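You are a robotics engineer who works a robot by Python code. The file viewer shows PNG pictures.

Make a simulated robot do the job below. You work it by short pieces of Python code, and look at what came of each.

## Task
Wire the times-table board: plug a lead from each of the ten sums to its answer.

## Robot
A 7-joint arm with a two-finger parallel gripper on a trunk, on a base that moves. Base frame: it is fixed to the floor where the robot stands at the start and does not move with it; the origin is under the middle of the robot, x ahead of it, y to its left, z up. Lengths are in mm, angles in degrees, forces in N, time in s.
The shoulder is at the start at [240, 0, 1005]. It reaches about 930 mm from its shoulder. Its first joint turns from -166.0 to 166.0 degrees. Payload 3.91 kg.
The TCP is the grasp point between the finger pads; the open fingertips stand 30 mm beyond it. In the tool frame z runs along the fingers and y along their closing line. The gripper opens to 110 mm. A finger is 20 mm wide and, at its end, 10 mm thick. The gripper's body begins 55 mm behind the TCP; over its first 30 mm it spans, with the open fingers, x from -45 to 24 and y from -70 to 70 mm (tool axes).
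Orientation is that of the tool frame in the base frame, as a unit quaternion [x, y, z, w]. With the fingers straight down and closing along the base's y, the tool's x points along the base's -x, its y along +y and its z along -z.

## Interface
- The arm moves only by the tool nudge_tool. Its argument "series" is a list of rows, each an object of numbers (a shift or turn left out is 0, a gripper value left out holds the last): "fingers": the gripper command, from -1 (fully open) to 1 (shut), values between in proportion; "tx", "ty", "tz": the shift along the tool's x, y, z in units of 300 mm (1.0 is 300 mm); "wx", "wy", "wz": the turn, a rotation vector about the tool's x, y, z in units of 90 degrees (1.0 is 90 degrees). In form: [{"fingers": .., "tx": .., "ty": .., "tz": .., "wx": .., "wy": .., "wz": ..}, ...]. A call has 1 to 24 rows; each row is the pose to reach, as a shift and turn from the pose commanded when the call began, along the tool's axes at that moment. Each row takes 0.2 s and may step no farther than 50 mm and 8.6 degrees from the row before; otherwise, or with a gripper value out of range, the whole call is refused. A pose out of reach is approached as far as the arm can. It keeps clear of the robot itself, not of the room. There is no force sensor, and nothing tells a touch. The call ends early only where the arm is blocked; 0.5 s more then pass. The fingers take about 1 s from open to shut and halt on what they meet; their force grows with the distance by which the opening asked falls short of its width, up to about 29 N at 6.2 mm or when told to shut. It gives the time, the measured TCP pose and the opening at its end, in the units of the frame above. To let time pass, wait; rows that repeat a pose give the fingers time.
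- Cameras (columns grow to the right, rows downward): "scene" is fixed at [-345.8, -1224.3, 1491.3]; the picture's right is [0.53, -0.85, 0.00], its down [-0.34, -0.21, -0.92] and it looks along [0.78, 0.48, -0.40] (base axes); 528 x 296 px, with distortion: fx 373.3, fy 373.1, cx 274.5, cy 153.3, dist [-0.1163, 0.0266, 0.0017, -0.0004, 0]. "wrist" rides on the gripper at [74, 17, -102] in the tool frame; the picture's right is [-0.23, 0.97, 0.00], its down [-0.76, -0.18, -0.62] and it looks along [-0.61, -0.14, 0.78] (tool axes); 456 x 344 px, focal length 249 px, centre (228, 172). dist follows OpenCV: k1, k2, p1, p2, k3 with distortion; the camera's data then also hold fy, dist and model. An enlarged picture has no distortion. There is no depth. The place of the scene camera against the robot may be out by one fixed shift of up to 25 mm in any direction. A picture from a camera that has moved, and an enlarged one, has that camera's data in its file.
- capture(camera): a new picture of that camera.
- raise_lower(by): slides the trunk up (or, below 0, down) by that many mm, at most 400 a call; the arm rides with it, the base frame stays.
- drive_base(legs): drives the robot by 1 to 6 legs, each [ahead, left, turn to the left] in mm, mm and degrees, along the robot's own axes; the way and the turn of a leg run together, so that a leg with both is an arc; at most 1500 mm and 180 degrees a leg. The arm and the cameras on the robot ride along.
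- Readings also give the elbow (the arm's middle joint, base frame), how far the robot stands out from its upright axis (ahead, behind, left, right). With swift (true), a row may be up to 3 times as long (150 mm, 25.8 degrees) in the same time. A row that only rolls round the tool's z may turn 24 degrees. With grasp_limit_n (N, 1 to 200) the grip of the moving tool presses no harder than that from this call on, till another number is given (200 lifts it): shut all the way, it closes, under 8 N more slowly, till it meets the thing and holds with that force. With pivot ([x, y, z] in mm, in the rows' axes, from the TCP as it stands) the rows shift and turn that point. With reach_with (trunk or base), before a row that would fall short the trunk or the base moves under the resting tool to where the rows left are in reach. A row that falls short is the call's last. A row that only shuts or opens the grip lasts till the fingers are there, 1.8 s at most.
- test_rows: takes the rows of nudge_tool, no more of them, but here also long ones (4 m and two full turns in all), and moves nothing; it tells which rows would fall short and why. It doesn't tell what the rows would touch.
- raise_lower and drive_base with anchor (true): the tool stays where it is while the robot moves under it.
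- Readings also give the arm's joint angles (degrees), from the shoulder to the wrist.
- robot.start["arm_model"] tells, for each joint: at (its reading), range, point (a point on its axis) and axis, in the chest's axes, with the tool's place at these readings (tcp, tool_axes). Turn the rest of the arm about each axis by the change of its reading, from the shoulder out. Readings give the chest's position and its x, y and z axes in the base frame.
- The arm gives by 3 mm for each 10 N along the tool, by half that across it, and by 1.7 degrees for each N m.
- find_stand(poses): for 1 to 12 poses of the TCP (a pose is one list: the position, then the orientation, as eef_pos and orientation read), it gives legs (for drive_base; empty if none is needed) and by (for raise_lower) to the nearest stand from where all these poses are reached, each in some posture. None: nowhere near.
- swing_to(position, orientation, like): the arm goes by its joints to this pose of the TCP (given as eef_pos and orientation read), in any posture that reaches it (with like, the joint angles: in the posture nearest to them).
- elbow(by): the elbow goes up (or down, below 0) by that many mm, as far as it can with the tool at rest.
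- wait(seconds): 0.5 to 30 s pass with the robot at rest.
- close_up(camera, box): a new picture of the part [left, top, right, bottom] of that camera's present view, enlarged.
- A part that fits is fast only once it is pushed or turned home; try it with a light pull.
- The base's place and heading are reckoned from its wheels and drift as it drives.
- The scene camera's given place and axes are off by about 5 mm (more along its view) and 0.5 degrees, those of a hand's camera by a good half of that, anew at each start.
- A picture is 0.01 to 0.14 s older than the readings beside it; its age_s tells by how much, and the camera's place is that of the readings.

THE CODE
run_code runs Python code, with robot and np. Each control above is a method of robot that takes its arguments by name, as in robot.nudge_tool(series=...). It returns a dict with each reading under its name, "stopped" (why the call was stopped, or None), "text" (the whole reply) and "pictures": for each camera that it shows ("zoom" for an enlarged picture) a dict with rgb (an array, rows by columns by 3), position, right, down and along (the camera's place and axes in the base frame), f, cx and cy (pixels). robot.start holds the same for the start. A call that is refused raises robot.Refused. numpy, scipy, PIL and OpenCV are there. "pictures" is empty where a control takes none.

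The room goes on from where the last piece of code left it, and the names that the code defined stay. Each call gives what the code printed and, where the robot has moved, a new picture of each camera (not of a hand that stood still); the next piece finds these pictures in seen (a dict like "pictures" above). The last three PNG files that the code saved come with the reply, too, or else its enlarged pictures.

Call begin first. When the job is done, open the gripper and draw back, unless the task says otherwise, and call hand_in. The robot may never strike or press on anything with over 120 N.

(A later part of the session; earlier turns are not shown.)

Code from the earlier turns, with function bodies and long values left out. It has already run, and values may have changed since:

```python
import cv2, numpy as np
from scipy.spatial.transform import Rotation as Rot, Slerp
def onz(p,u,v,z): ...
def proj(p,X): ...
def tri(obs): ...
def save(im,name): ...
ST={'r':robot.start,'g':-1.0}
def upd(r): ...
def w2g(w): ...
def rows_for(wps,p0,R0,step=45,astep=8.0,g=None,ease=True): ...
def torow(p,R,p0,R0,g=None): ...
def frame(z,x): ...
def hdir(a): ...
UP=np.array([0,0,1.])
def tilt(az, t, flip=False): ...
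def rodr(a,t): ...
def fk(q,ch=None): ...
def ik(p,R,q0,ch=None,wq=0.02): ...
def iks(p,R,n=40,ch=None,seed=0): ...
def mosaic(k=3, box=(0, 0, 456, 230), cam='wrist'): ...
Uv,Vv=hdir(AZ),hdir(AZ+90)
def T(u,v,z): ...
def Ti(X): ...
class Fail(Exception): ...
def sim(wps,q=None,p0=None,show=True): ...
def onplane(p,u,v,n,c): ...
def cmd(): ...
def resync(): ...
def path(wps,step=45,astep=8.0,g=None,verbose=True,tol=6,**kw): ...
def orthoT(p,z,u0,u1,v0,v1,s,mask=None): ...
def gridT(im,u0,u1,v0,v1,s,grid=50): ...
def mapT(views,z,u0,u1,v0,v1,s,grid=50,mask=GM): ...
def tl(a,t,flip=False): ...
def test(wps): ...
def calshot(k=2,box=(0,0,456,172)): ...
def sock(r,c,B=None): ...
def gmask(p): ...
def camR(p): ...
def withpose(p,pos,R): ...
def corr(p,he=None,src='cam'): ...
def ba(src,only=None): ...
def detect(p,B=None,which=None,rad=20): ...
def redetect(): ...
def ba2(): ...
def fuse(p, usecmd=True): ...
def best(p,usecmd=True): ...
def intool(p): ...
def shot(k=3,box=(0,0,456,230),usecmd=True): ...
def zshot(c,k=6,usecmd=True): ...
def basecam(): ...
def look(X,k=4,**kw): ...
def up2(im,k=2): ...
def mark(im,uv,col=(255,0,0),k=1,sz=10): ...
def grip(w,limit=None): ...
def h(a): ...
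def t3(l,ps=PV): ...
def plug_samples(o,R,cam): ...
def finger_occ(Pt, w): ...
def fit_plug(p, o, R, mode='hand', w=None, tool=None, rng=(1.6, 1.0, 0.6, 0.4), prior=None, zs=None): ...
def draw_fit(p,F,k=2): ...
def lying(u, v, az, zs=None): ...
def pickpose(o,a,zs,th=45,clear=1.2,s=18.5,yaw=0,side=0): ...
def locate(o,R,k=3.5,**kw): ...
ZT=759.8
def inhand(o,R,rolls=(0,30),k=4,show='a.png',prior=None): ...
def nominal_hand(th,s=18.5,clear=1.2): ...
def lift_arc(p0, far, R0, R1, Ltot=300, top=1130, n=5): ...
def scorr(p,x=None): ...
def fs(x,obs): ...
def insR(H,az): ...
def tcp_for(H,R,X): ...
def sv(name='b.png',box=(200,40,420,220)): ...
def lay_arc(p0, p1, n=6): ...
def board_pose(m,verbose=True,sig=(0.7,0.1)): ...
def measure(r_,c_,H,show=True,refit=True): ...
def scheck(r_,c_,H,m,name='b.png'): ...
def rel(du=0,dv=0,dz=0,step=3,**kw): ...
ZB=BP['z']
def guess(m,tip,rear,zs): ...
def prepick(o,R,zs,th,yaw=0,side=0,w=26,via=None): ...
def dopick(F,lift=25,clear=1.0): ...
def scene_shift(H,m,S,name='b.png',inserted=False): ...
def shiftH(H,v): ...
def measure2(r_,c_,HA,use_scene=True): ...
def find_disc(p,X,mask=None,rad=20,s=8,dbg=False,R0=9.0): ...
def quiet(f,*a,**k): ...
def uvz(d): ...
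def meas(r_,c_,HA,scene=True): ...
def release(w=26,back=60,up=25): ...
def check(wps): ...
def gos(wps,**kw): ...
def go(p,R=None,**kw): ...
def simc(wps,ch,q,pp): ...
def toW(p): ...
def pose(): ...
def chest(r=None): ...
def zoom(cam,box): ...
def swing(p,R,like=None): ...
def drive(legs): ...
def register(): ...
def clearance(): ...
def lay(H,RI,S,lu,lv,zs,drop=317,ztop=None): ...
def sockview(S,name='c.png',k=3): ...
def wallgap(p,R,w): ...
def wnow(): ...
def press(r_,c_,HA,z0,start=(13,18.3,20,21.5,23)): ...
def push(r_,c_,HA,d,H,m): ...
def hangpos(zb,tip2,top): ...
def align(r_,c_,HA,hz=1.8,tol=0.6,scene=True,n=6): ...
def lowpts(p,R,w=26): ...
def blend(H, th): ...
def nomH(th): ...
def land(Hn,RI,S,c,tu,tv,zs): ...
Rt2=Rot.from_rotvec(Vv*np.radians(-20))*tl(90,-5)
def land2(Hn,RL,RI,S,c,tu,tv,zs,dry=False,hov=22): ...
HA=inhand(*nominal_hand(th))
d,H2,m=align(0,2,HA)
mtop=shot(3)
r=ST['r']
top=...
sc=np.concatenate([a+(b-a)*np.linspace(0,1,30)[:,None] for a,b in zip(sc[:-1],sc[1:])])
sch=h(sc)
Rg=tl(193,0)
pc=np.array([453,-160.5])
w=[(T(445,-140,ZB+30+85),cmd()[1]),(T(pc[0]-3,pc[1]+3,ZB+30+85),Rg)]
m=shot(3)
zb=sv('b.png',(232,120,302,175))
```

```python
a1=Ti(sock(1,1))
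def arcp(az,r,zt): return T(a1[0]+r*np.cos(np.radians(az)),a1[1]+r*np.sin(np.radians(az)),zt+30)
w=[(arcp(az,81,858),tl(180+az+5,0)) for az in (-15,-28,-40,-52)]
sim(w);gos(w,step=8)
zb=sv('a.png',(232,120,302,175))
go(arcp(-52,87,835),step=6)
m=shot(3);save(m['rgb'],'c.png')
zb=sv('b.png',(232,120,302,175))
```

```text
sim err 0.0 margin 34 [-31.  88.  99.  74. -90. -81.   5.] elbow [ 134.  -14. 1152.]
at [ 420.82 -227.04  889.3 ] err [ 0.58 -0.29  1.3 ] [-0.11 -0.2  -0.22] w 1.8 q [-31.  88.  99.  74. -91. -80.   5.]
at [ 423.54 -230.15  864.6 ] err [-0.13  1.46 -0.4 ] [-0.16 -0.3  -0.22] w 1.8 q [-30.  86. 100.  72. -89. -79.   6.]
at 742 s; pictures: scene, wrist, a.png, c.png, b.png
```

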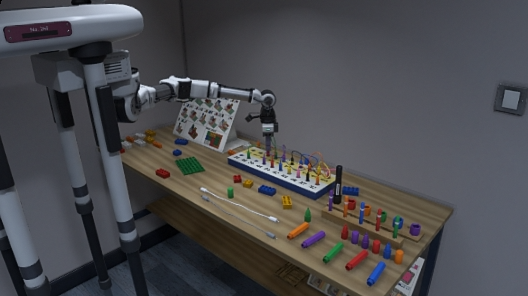

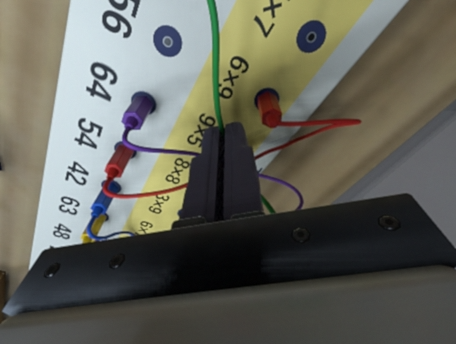

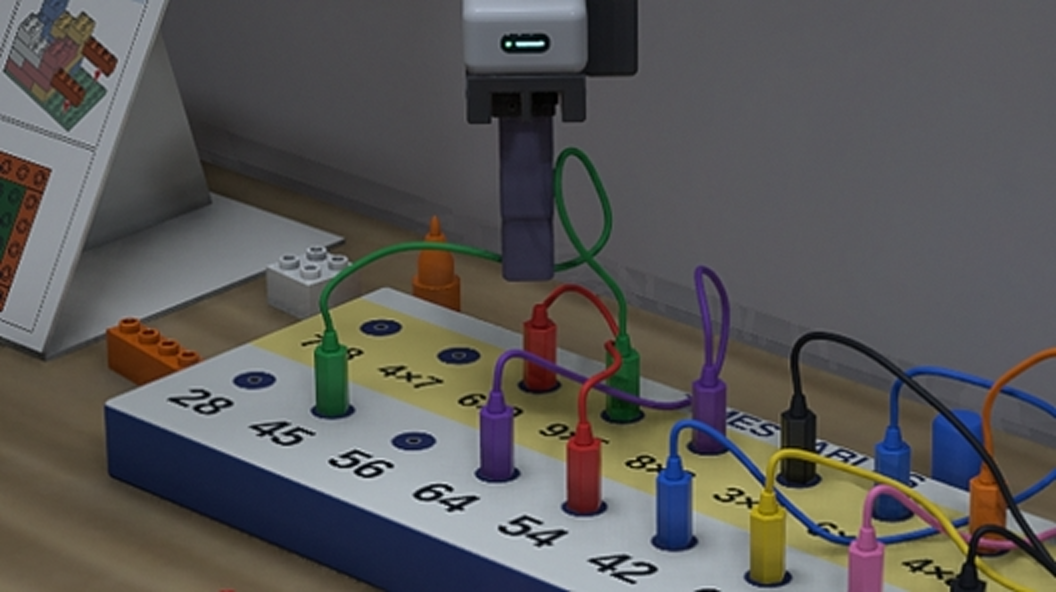

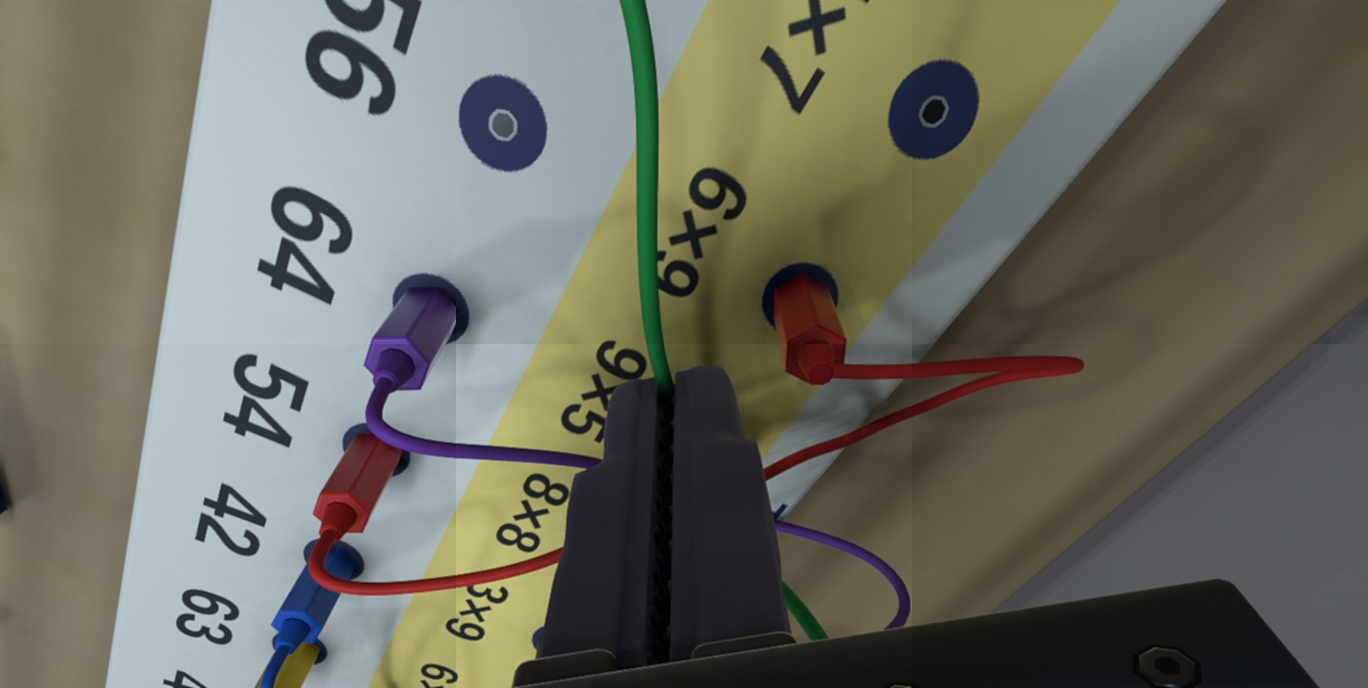

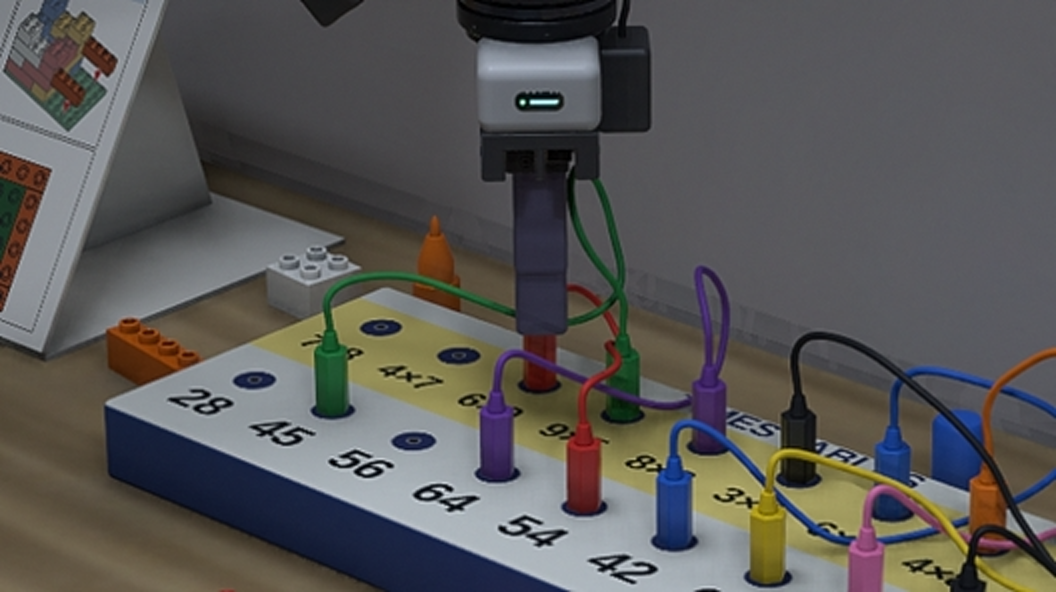

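```python
go(arcp(-50,88,818),step=5)
grip(9);upd(robot.wait(seconds=1))
zb=sv('a.png',(232,120,302,175))
p0,R0=cmd();go(p0+UP*30,step=6);go(p0+UP*85-Uv*15+Vv*15,step=12);upd(robot.wait(seconds=1.5))
m=shot(3);save(m['rgb'],'c.png')
zb=sv('b.png',(232,120,302,175))
```

```text
at [ 427.36 -231.87  847.9 ] err [ 0.22 -1.51 -0.1 ] [-0.16 -0.3  -0.07] w 1.8 q [-29.  85. 101.  70. -89. -77.   6.]
width 9.8
at [ 428.15 -232.36  878.8 ] err [ 0.92 -2.11  0.8 ] [-0.16 -0.3  -0.07] w 9.8 q [-30.  87.  99.  72. -90. -80.   6.]
at [ 412.89 -214.62  933.6 ] err [1.1  0.64 0.6 ] [-0.11 -0.46 -0.07] w 9.8 q [-34.  92.  96.  78. -92. -84.   4.]
at 749 s; pictures: scene, wrist, a.png, c.png, b.png
```

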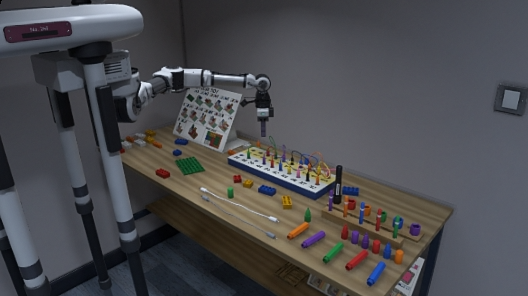

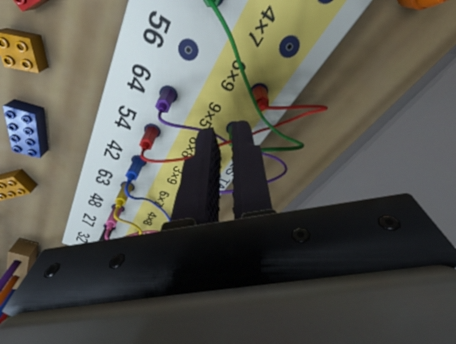

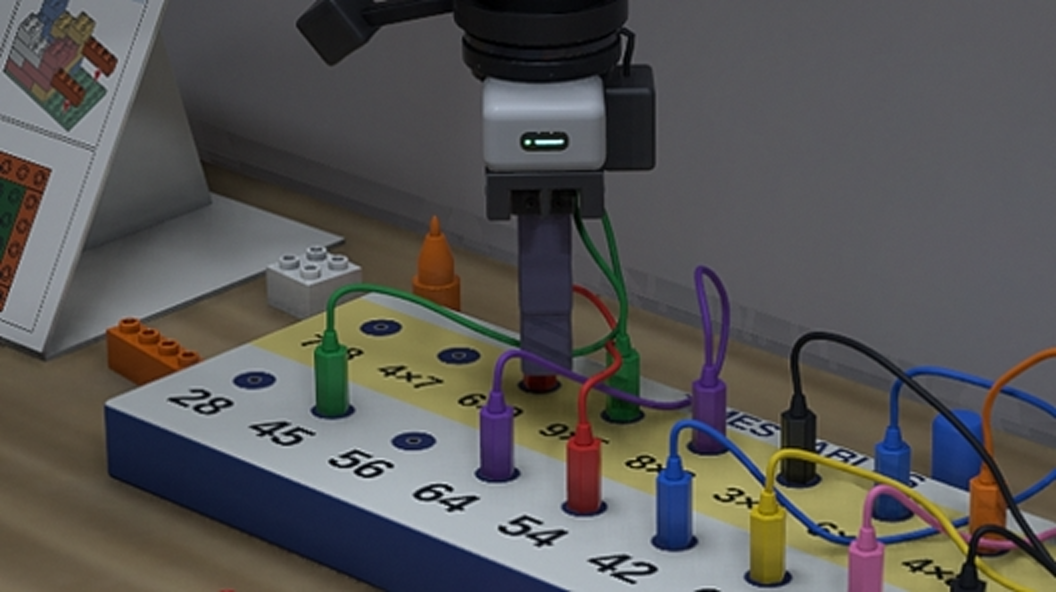

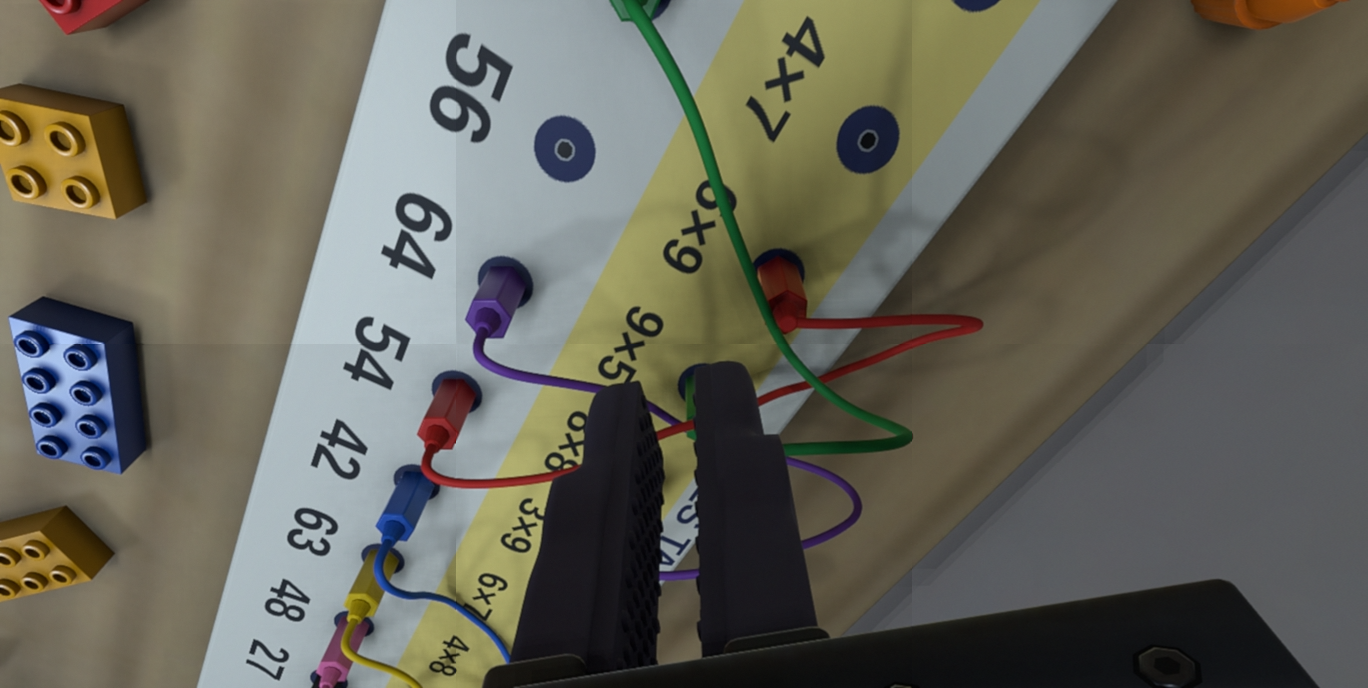

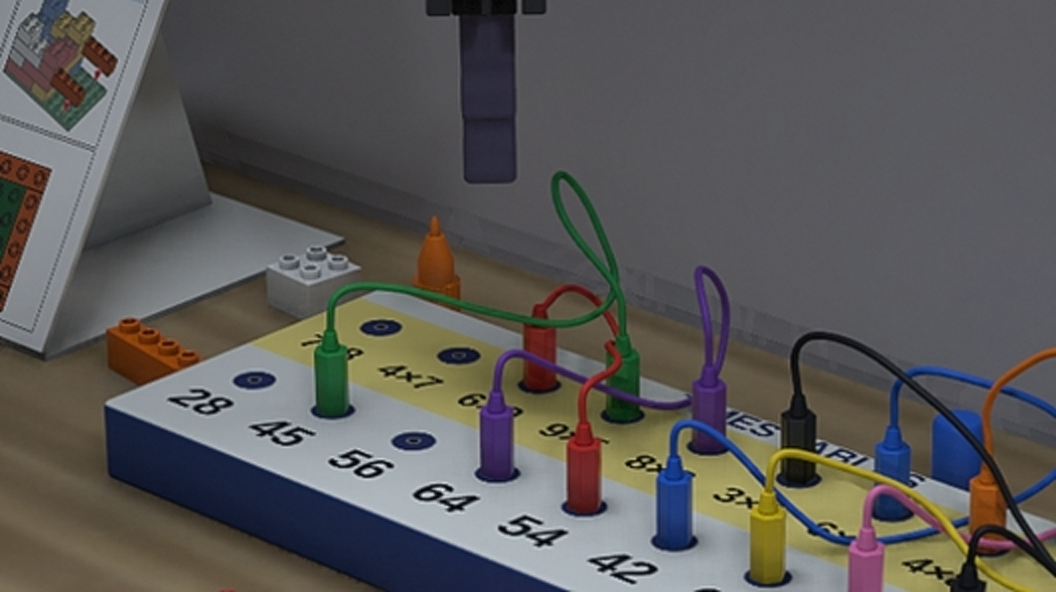

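```python
grip(26)
p0,R0=cmd()
w=[(p0+UP*40,R0),(T(250,-220,990),tl(110,10)),(T(100,-235,905),tl(90,38))]
sim(w);gos(w,step=28);clearance()
m=shot(3);save(m['rgb'],'c.png')
```

```text
width 25.7
sim err 0.0 margin 11 [ -28.   99.  113.  132.  -89. -104.  -12.] elbow [ 140.  -34. 1214.]
at [ 102.24 -235.49  905.7 ] err [ 2.13 -0.84  0.7 ] [-0.08 -0.08 -0.23] w 25.7 q [ -26.  103.  115.  132.  -91. -100.  -12.]
axis clearance: marker 405 card 446 wall 459 elbow [ 141.  -45. 1238.]
at 753 s; pictures: scene, wrist, c.png
```

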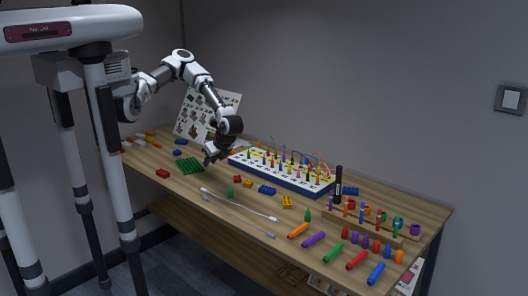

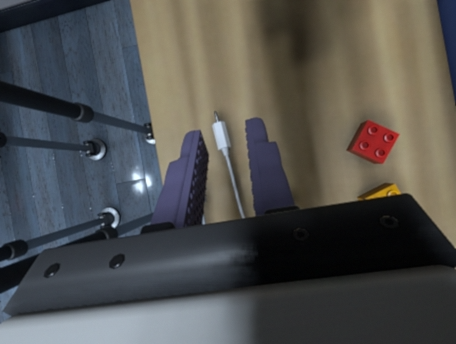

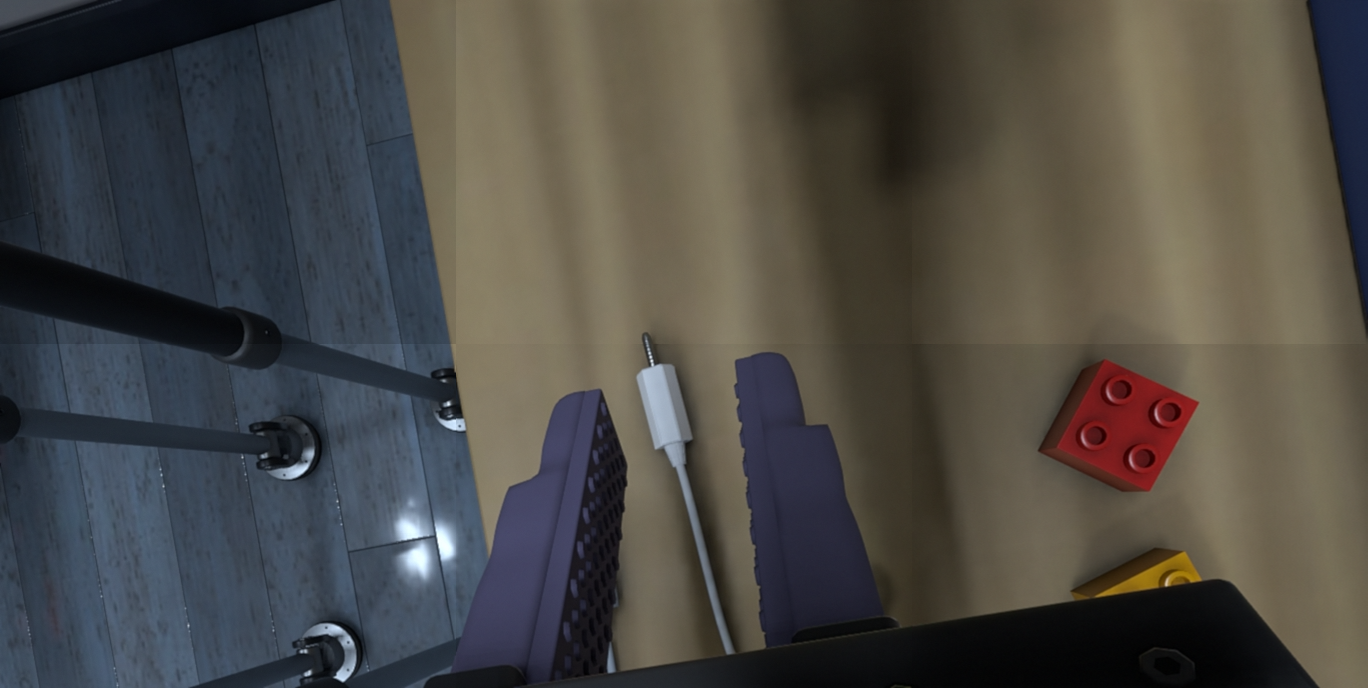

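```python
th=44
o,R=guess(m,(645,333),(679,466),ZT)
pp,RR=pickpose(o,R.apply([0,0,1]),ZT,th,yaw=-5);lowpts(pp,RR);sim([(pp+UP*55,RR),(pp,RR)])
F=prepick(o,R,ZT,th,yaw=-5,w=26)
zb=sv('b.png',(160,130,310,260))
```

```text
guess [  80.74 -170.16  766.04] 93.7 len 49.8
low body/box/finger points (u,v,z): [[23.0, -269.0, 814.0], [139.0, -272.0, 814.0], [64.0, -289.0, 801.0], [98.0, -290.0, 801.0], [55.0, -222.0, 781.0], [110.0, -223.0, 781.0], [24.0, -238.0, 844.0], [140.0, -240.0, 844.0]]
sim err 0.0 margin 15 [-19.  91. 132. 124. -79. -97. -17.] elbow [ 159.  -80. 1153.]
plug tip [  80.87 -169.64  766.01] az 93.9 x [ 0.25  0.49 -0.04  0.02 -0.17  0.17] score 0.91 104
at 755 s; pictures: scene, wrist, a.png, b.png
```

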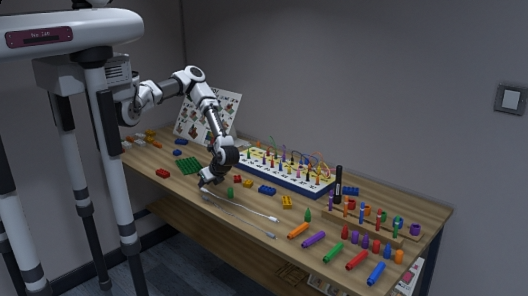

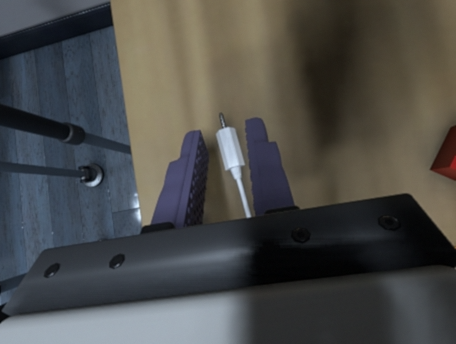

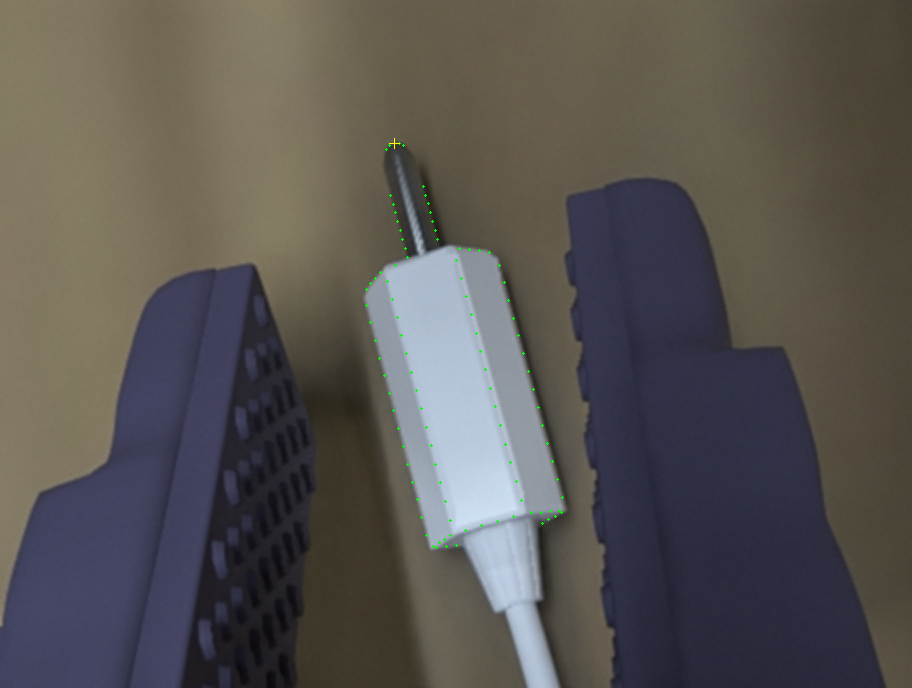

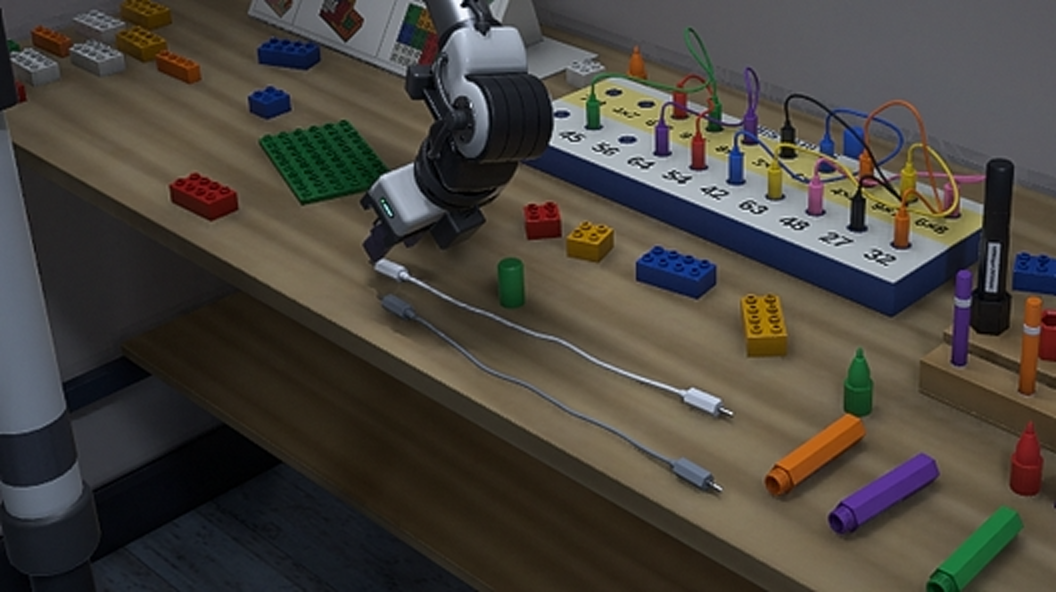

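```python
assert F['score']>0.6
far=Ti(onz(zb,*h((685,393)),ZT+6));fartip=Ti(onz(zb,*h((733,414)),ZT+6));print('far rear',far,'tip',fartip)
H=dopick(F)
fu,fv=far[0]-8,far[1]-9
w=lift_arc(cmd()[0],T(fu,fv,765),cmd()[1],Rt2,top=1090);w.append((T(fu,fv,1170),Rt2))
print([Ti(p).round().tolist() for p,_ in w]);sim(w)
gos(w,step=24);clearance()
zb=sv('b.png',(130,40,400,270))
```

```text
far rear [ 107.11 -521.21  765.8 ] tip [ 109.59 -567.58  765.8 ]
plug tip [  80.52 -169.88  765.79] az 93.9 x [-0.37 -0.18 -0.23 -0.02 -0.3   0.04] score 0.95 103
corner above surface 1.2 tip in tool [17.33 -3.9  49.33]
width 13.1
at [  82.98 -216.16  815.2 ] err [ 0.78 -0.2   1.65] [-0.13 -0.01 -0.26] w 13.1 q [-20.  95. 129. 128. -82. -98. -17.]
hand: tip [17.94  0.65 49.75] pitch 45.3 side 0.5 roll0 0 x [ 0.97  0.53  0.45  0.74 -0.48 -1.17] score 0.96 63
[[84.0, -258.0, 894.0], [87.0, -312.0, 961.0], [91.0, -372.0, 1016.0], [94.0, -442.0, 1061.0], [99.0, -530.0, 1090.0], [99.0, -530.0, 1170.0]]
sim err 0.0 margin 8 [  -7.  116.   73.  114. -100.  -95.  -19.] elbow [ 131. -167. 1324.]
at [ 100.31 -529.4  1171.1 ] err [1.31 0.61 1.1 ] [-0.02  0.    0.06] w 13.1 q [ -6. 113.  72. 114. -98. -98. -19.]
axis clearance: marker 415 card 537 wall 462 elbow [ 138. -170. 1310.]
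at 765 s; pictures: scene, wrist, a.png, b.png
```

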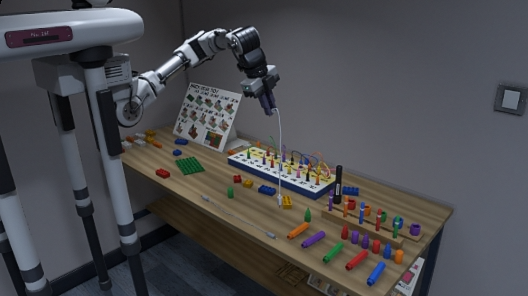

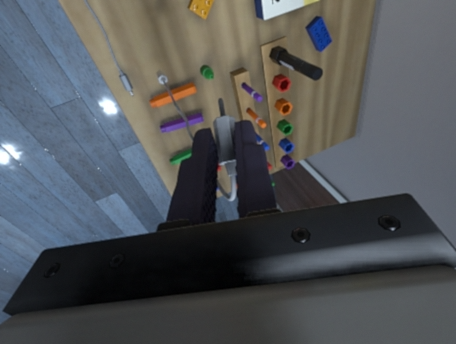

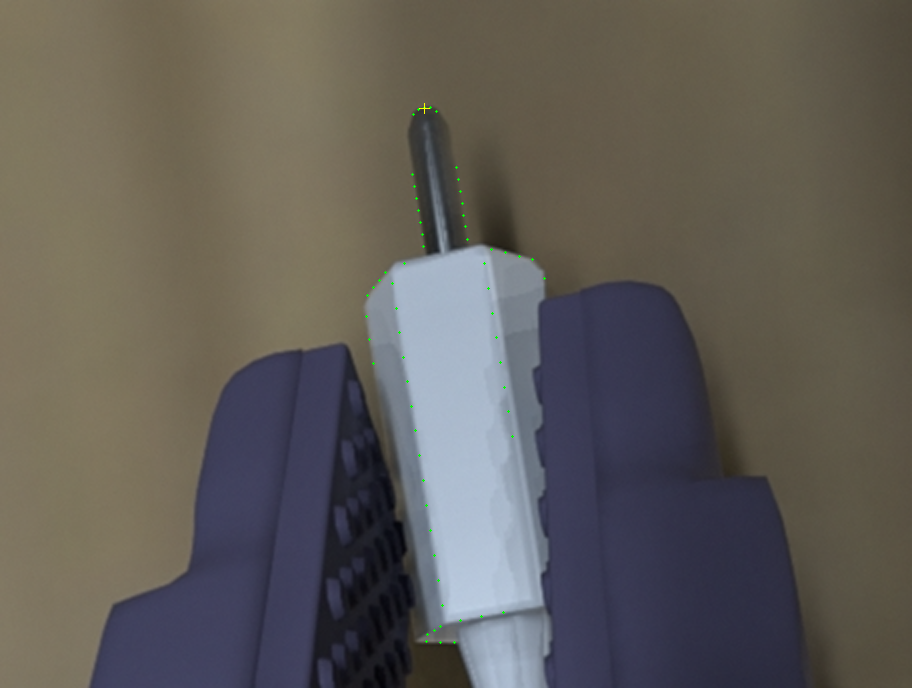

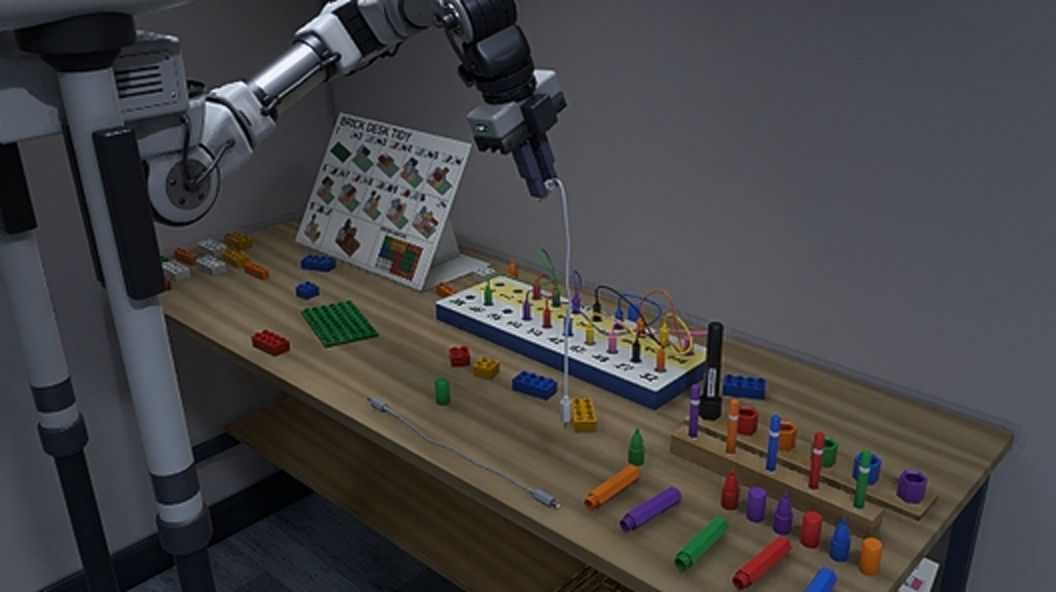

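```python
Hn0=nomH(45);RI=insR(Hn0,0);S=sock(1,0);RL=Rot.from_rotvec(Vv*np.radians(10))*RI
w=[(T(120,-450,1200),Rt2),(T(210,-260,1200),tl(140,-25)),(T(245,-60,1190),RL),(T(262,80,1150),RL),(T(265,100,1125),RL)]
for i in range(2,len(w)+1): sim(w[:i])
sim(w+[(T(265,100,1070),RL)])
gos(w,step=22);clearance();upd(robot.wait(seconds=2))
zb=sv('b.png',(130,40,350,220))
```

```text
sim err 0.0 margin 11 [ -52.   94.   53.  123. -101.  -97.  -33.] elbow [  47.   93. 1204.]
sim err 0.0 margin 11 [-75.  87.  54. 126. -83. -97. -45.] elbow [ -77.  167. 1164.]
sim err 0.0 margin 11 [-85.  79.  57. 114. -79. -92. -21.] elbow [-136.  178. 1112.]
sim err 0.0 margin 11 [-87.  77.  59. 113. -77. -90. -18.] elbow [-145.  176. 1095.]
sim err 0.0 margin 11 [-89.  71.  64. 116. -72. -87. -16.] elbow [-159.  169. 1059.]
at [ 265.15   98.65 1124.4 ] err [-0.06 -1.36 -0.6 ] [ 0.03 -0.02  0.1 ] w 13.1 q [-87.  77.  60. 113. -77. -90. -18.]
axis clearance: marker 752 card 344 wall 366 elbow [-148.  177. 1098.]
at 776 s; pictures: scene, wrist, b.png
```

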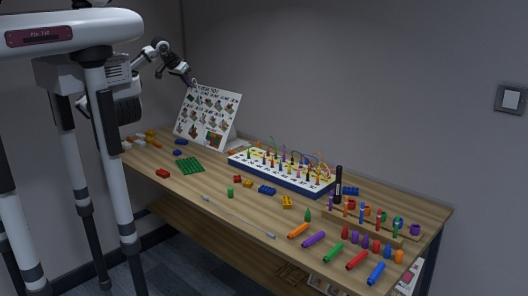

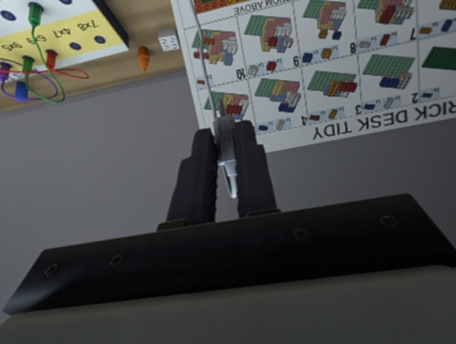

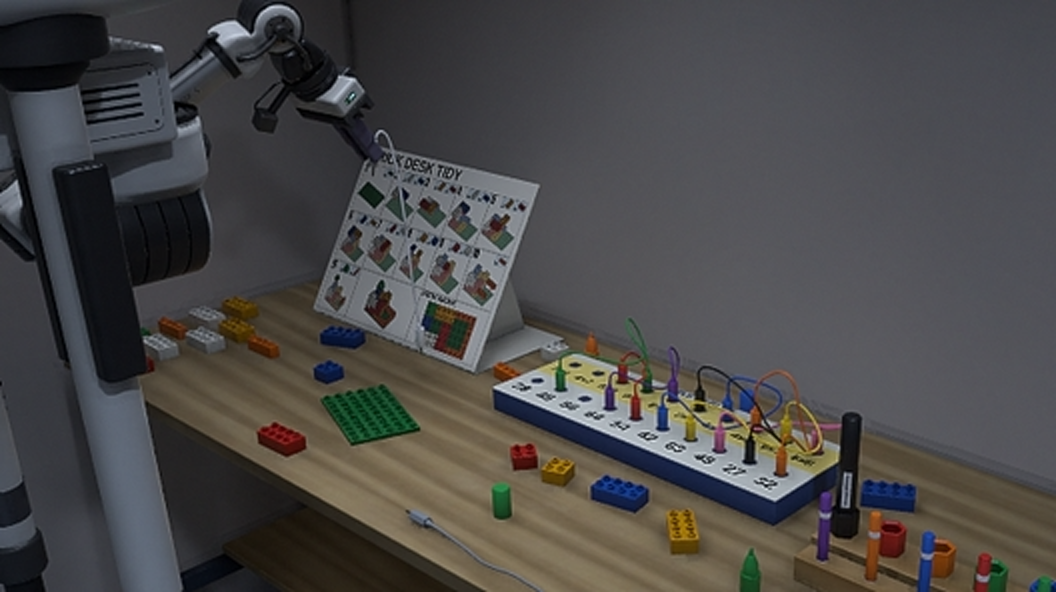

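```python
upd(robot.wait(seconds=6))
ims=[]
for i in range(3):
    zb=sv('b.png',(185,125,255,185));ims.append(zb['rgb'][:,130:400]);upd(robot.wait(seconds=0.65))
save(up2(np.concatenate(ims,1)),'a.png')
zb=sv('b.png',(185,125,255,185))
m=shot(3);save(m['rgb'],'c.png')
```

```text
at 785 s; pictures: scene, wrist, a.png, b.png, c.png
```

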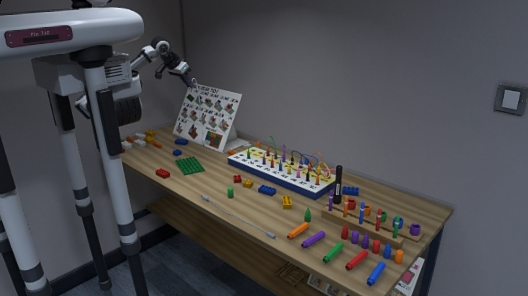

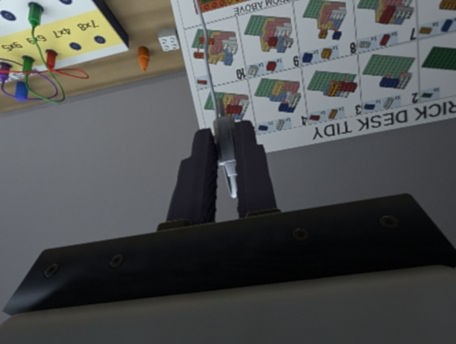

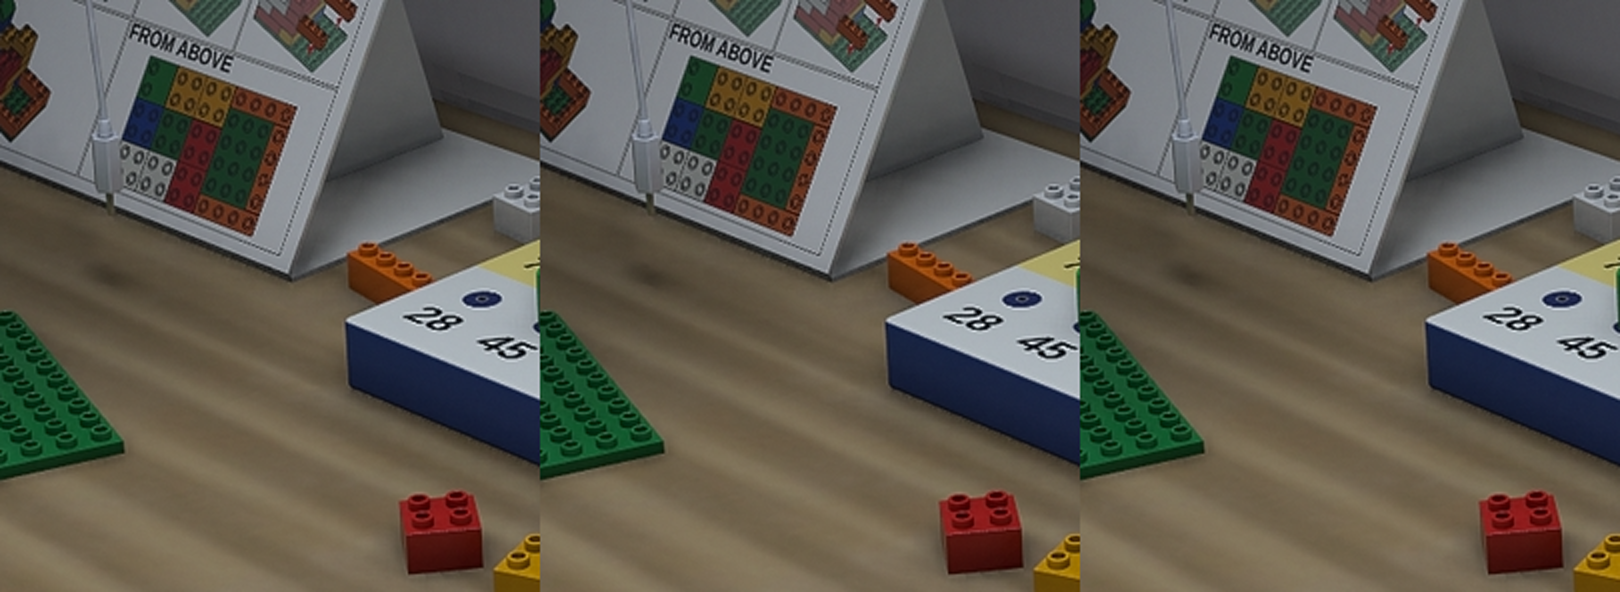

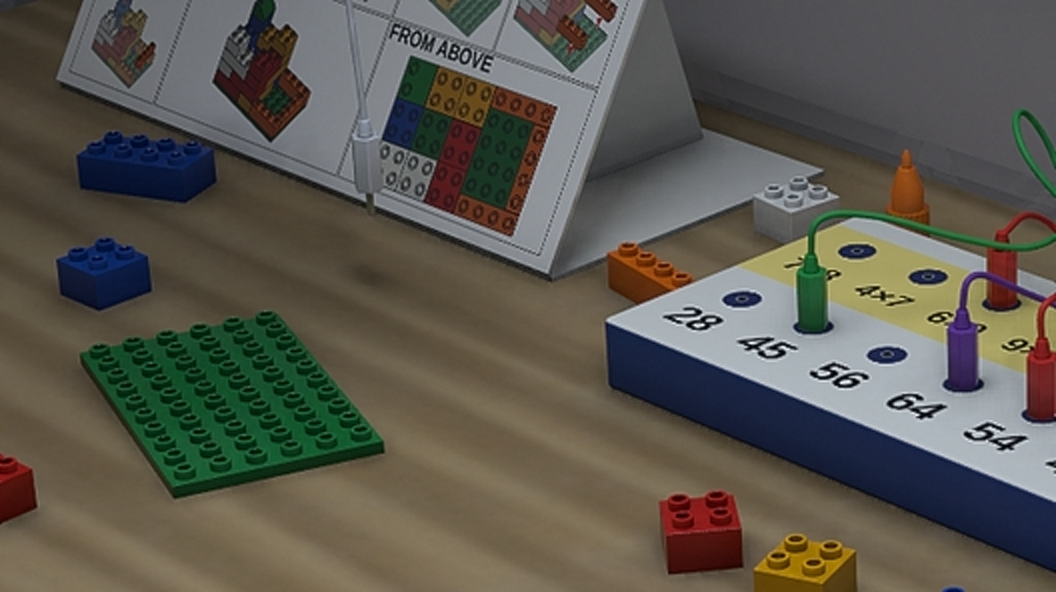

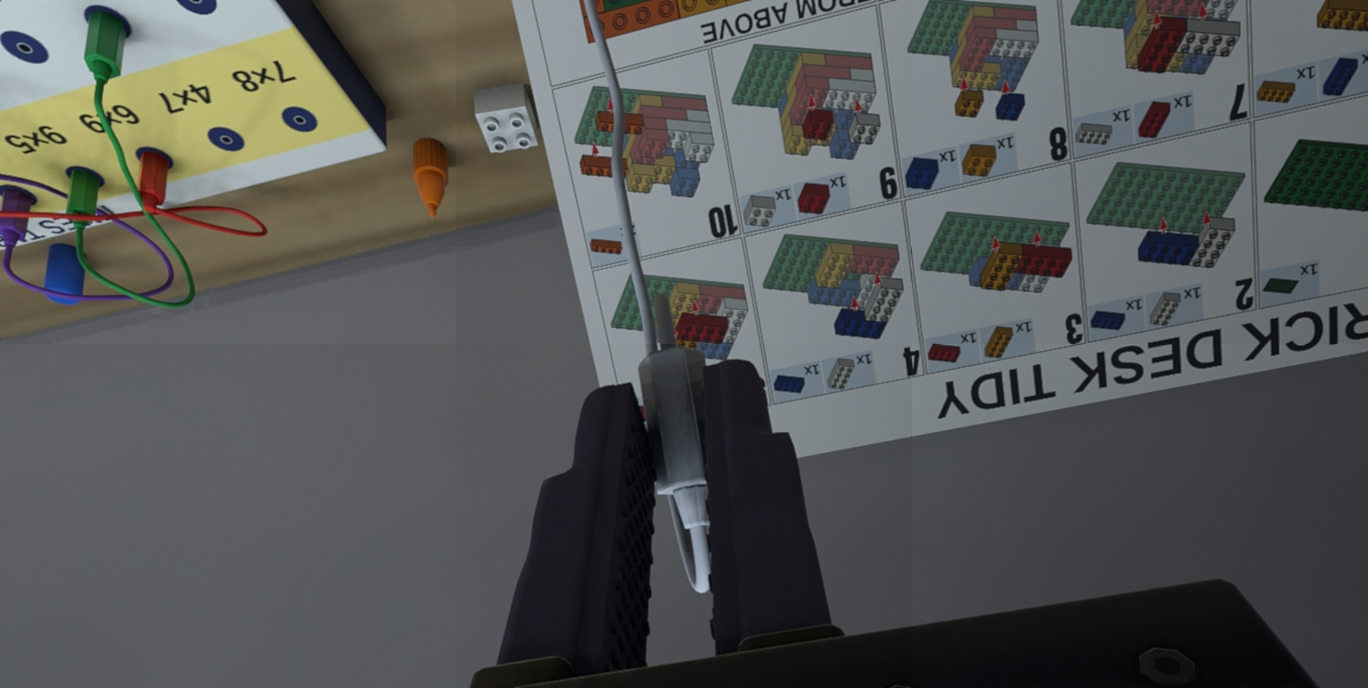

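```python
c=hangpos(zb,(371,215),196);print('shadow',Ti(onz(zb,*h((368,272)),ZT)))
land2(Hn0,RL,RI,S,c,298,100,ZT,hov=30,dry=True)
land2(Hn0,RL,RI,S,c,298,100,ZT,hov=30)
zb=sv('b.png',(170,100,310,200));sockview(S)
```

```text
hanging tip about [315.  85. 801.] drop 324
shadow [328.34 108.62 759.8 ]
[[248.0, 115.0, 1082.0], [272.0, 60.0, 1069.0], [294.0, 7.0, 1045.0], [314.0, -39.0, 1012.0], [330.0, -76.0, 970.0], [342.0, -102.0, 923.0], [348.0, -116.0, 872.0]]
sim err 0.0 margin 21 [-75.  52.  93. 120. -26. -71. -41.] elbow [-85.  89. 940.]
[[248.0, 115.0, 1082.0], [272.0, 60.0, 1069.0], [294.0, 7.0, 1045.0], [314.0, -39.0, 1012.0], [330.0, -76.0, 970.0], [342.0, -102.0, 923.0], [348.0, -116.0, 872.0]]
sim err 0.0 margin 21 [-75.  52.  93. 120. -26. -71. -41.] elbow [-85.  89. 940.]
at [ 348.7  -116.64  875.  ] err [ 1.05 -0.81  2.68] [ 0.07 -0.17  0.09] w 13.1 q [-74.  53.  93. 120. -26. -71. -42.]
axis clearance: marker 541 card 200 wall 290 elbow [-82.  91. 941.]
at 794 s; pictures: scene, wrist, b.png, c.png
```

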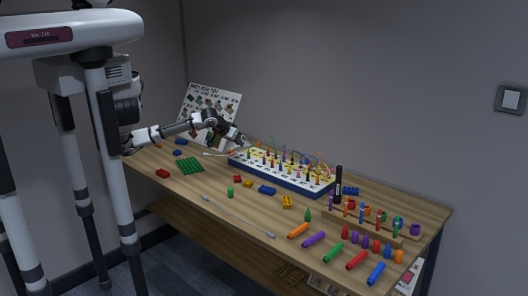

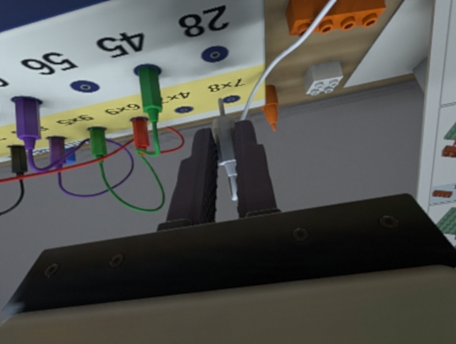

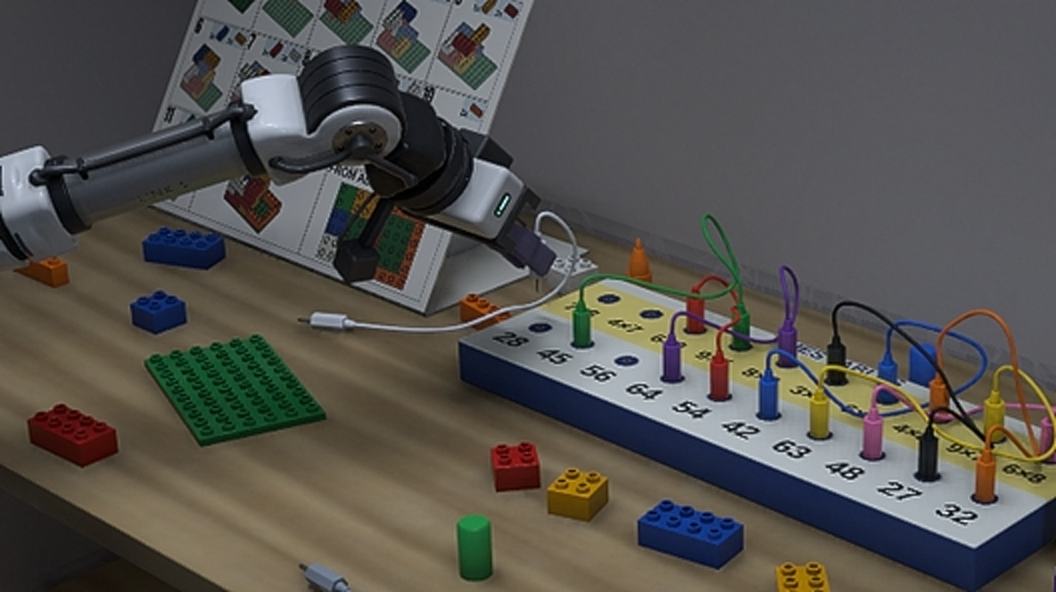

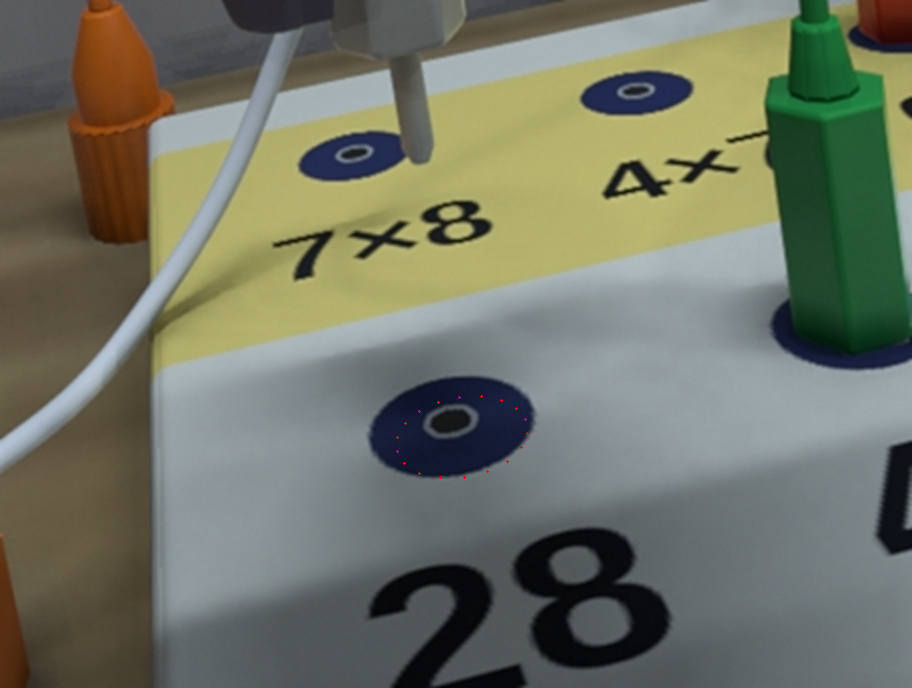

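```python
HA=inhand(*nominal_hand(th)); d,H2,m=align(1,0,HA); push(1,0,HA,d,H2,m)
sockview(S,'c.png')
release(back=65,up=40)
zb=sv('b.png',(180,105,310,195))
```

```text
hand: tip [18.18  0.52 49.41] pitch 45.0 side 0.2 roll0 0 x [ 1.25  0.48  0.07  0.99 -0.17  0.64] score 0.93 63
  [-1.02 -1.34 30.16] | board fit n 6 | hand [17.97  0.45 49.94] 0.96 lean [0.1 0.2] target seen True | pin 0.55 26.0 body 1.05 34.0 -> along sight 0.81 | lag 1.2
  [-0.24  0.15  4.84] | board fit n 2 | hand [18.05  0.47 49.75] 0.9 lean [-0.2  0.2] target seen True | pin 0.25 59.0 body 0.6 32.0 -> along sight 0.34 | lag 1.0
  [0.13 1.09 1.75] | board fit n 2 | hand [18.38  0.56 49.35] 0.88 lean [-1.   0.4] target seen True | pin 0.1 52.0 body 0.75 34.0 -> along sight 0.27 | lag 0.9
  [ 0.08 -0.4   1.79] | board fit n 2 | hand [18.38  0.56 49.36] 0.85 lean [-1.4  0.5] target seen True | pin 0.15 51.0 body 0.5 34.0 -> along sight 0.27 | lag 0.9
  [ 1.05 -0.11 -4.76] | board fit n 1 | hand [17.48  0.36 50.14] 0.87 lean [ 1.2 -0.1] target seen True |  | lag 2.0
  [ 0.61  0.07 -9.18] | board fit n 1 | hand [17.94  0.53 49.67] 0.57 lean [0.5 0.2] target seen True |  | lag 4.5
  [  0.66   0.68 -14.81] | no sockets | hand [17.83  0.49 49.71] 0.53 lean [1.1 0.1] target seen False |  | lag 4.1
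   (no sockets seen)
  [  0.49   0.33 -15.58] | no sockets | hand [17.9   0.5  49.66] 0.5 lean [0.9 0.1] target seen False |  | lag 5.0
   (no sockets seen)
  [  0.93   0.58 -15.79] | no sockets | hand [17.82  0.39 49.75] 0.49 lean [ 1.2 -0.1] target seen False |  | lag 6.2
   (no sockets seen)
  [  0.94   0.45 -13.75] | no sockets | hand [17.93  0.51 49.64] 0.52 lean [0.4 0.2] target seen False |  | lag 1.5
   (no sockets seen)
home depth -15.79 after pull -13.75 hand rose 2.21
Traceback (most recent call last):
  File "code153", line 1, in <module>
    HA=inhand(*nominal_hand(th)); d,H2,m=align(1,0,HA); push(1,0,HA,d,H2,m)
                                                        ~~~~^^^^^^^^^^^^^^^
  File "code84", line 22, in push
    press(r_,c_,HA,z0)
    ~~~~~^^^^^^^^^^^^^
  File "code84", line 15, in press
    if d[2]>dh+0.7: raise Fail('came up at the pull')
                    ^^^^^^^^^^^^^^^^^^^^^^^^^^^^^^^^^
Fail: came up at the pull
at 802 s; pictures: scene, wrist, b.png, a.png
```

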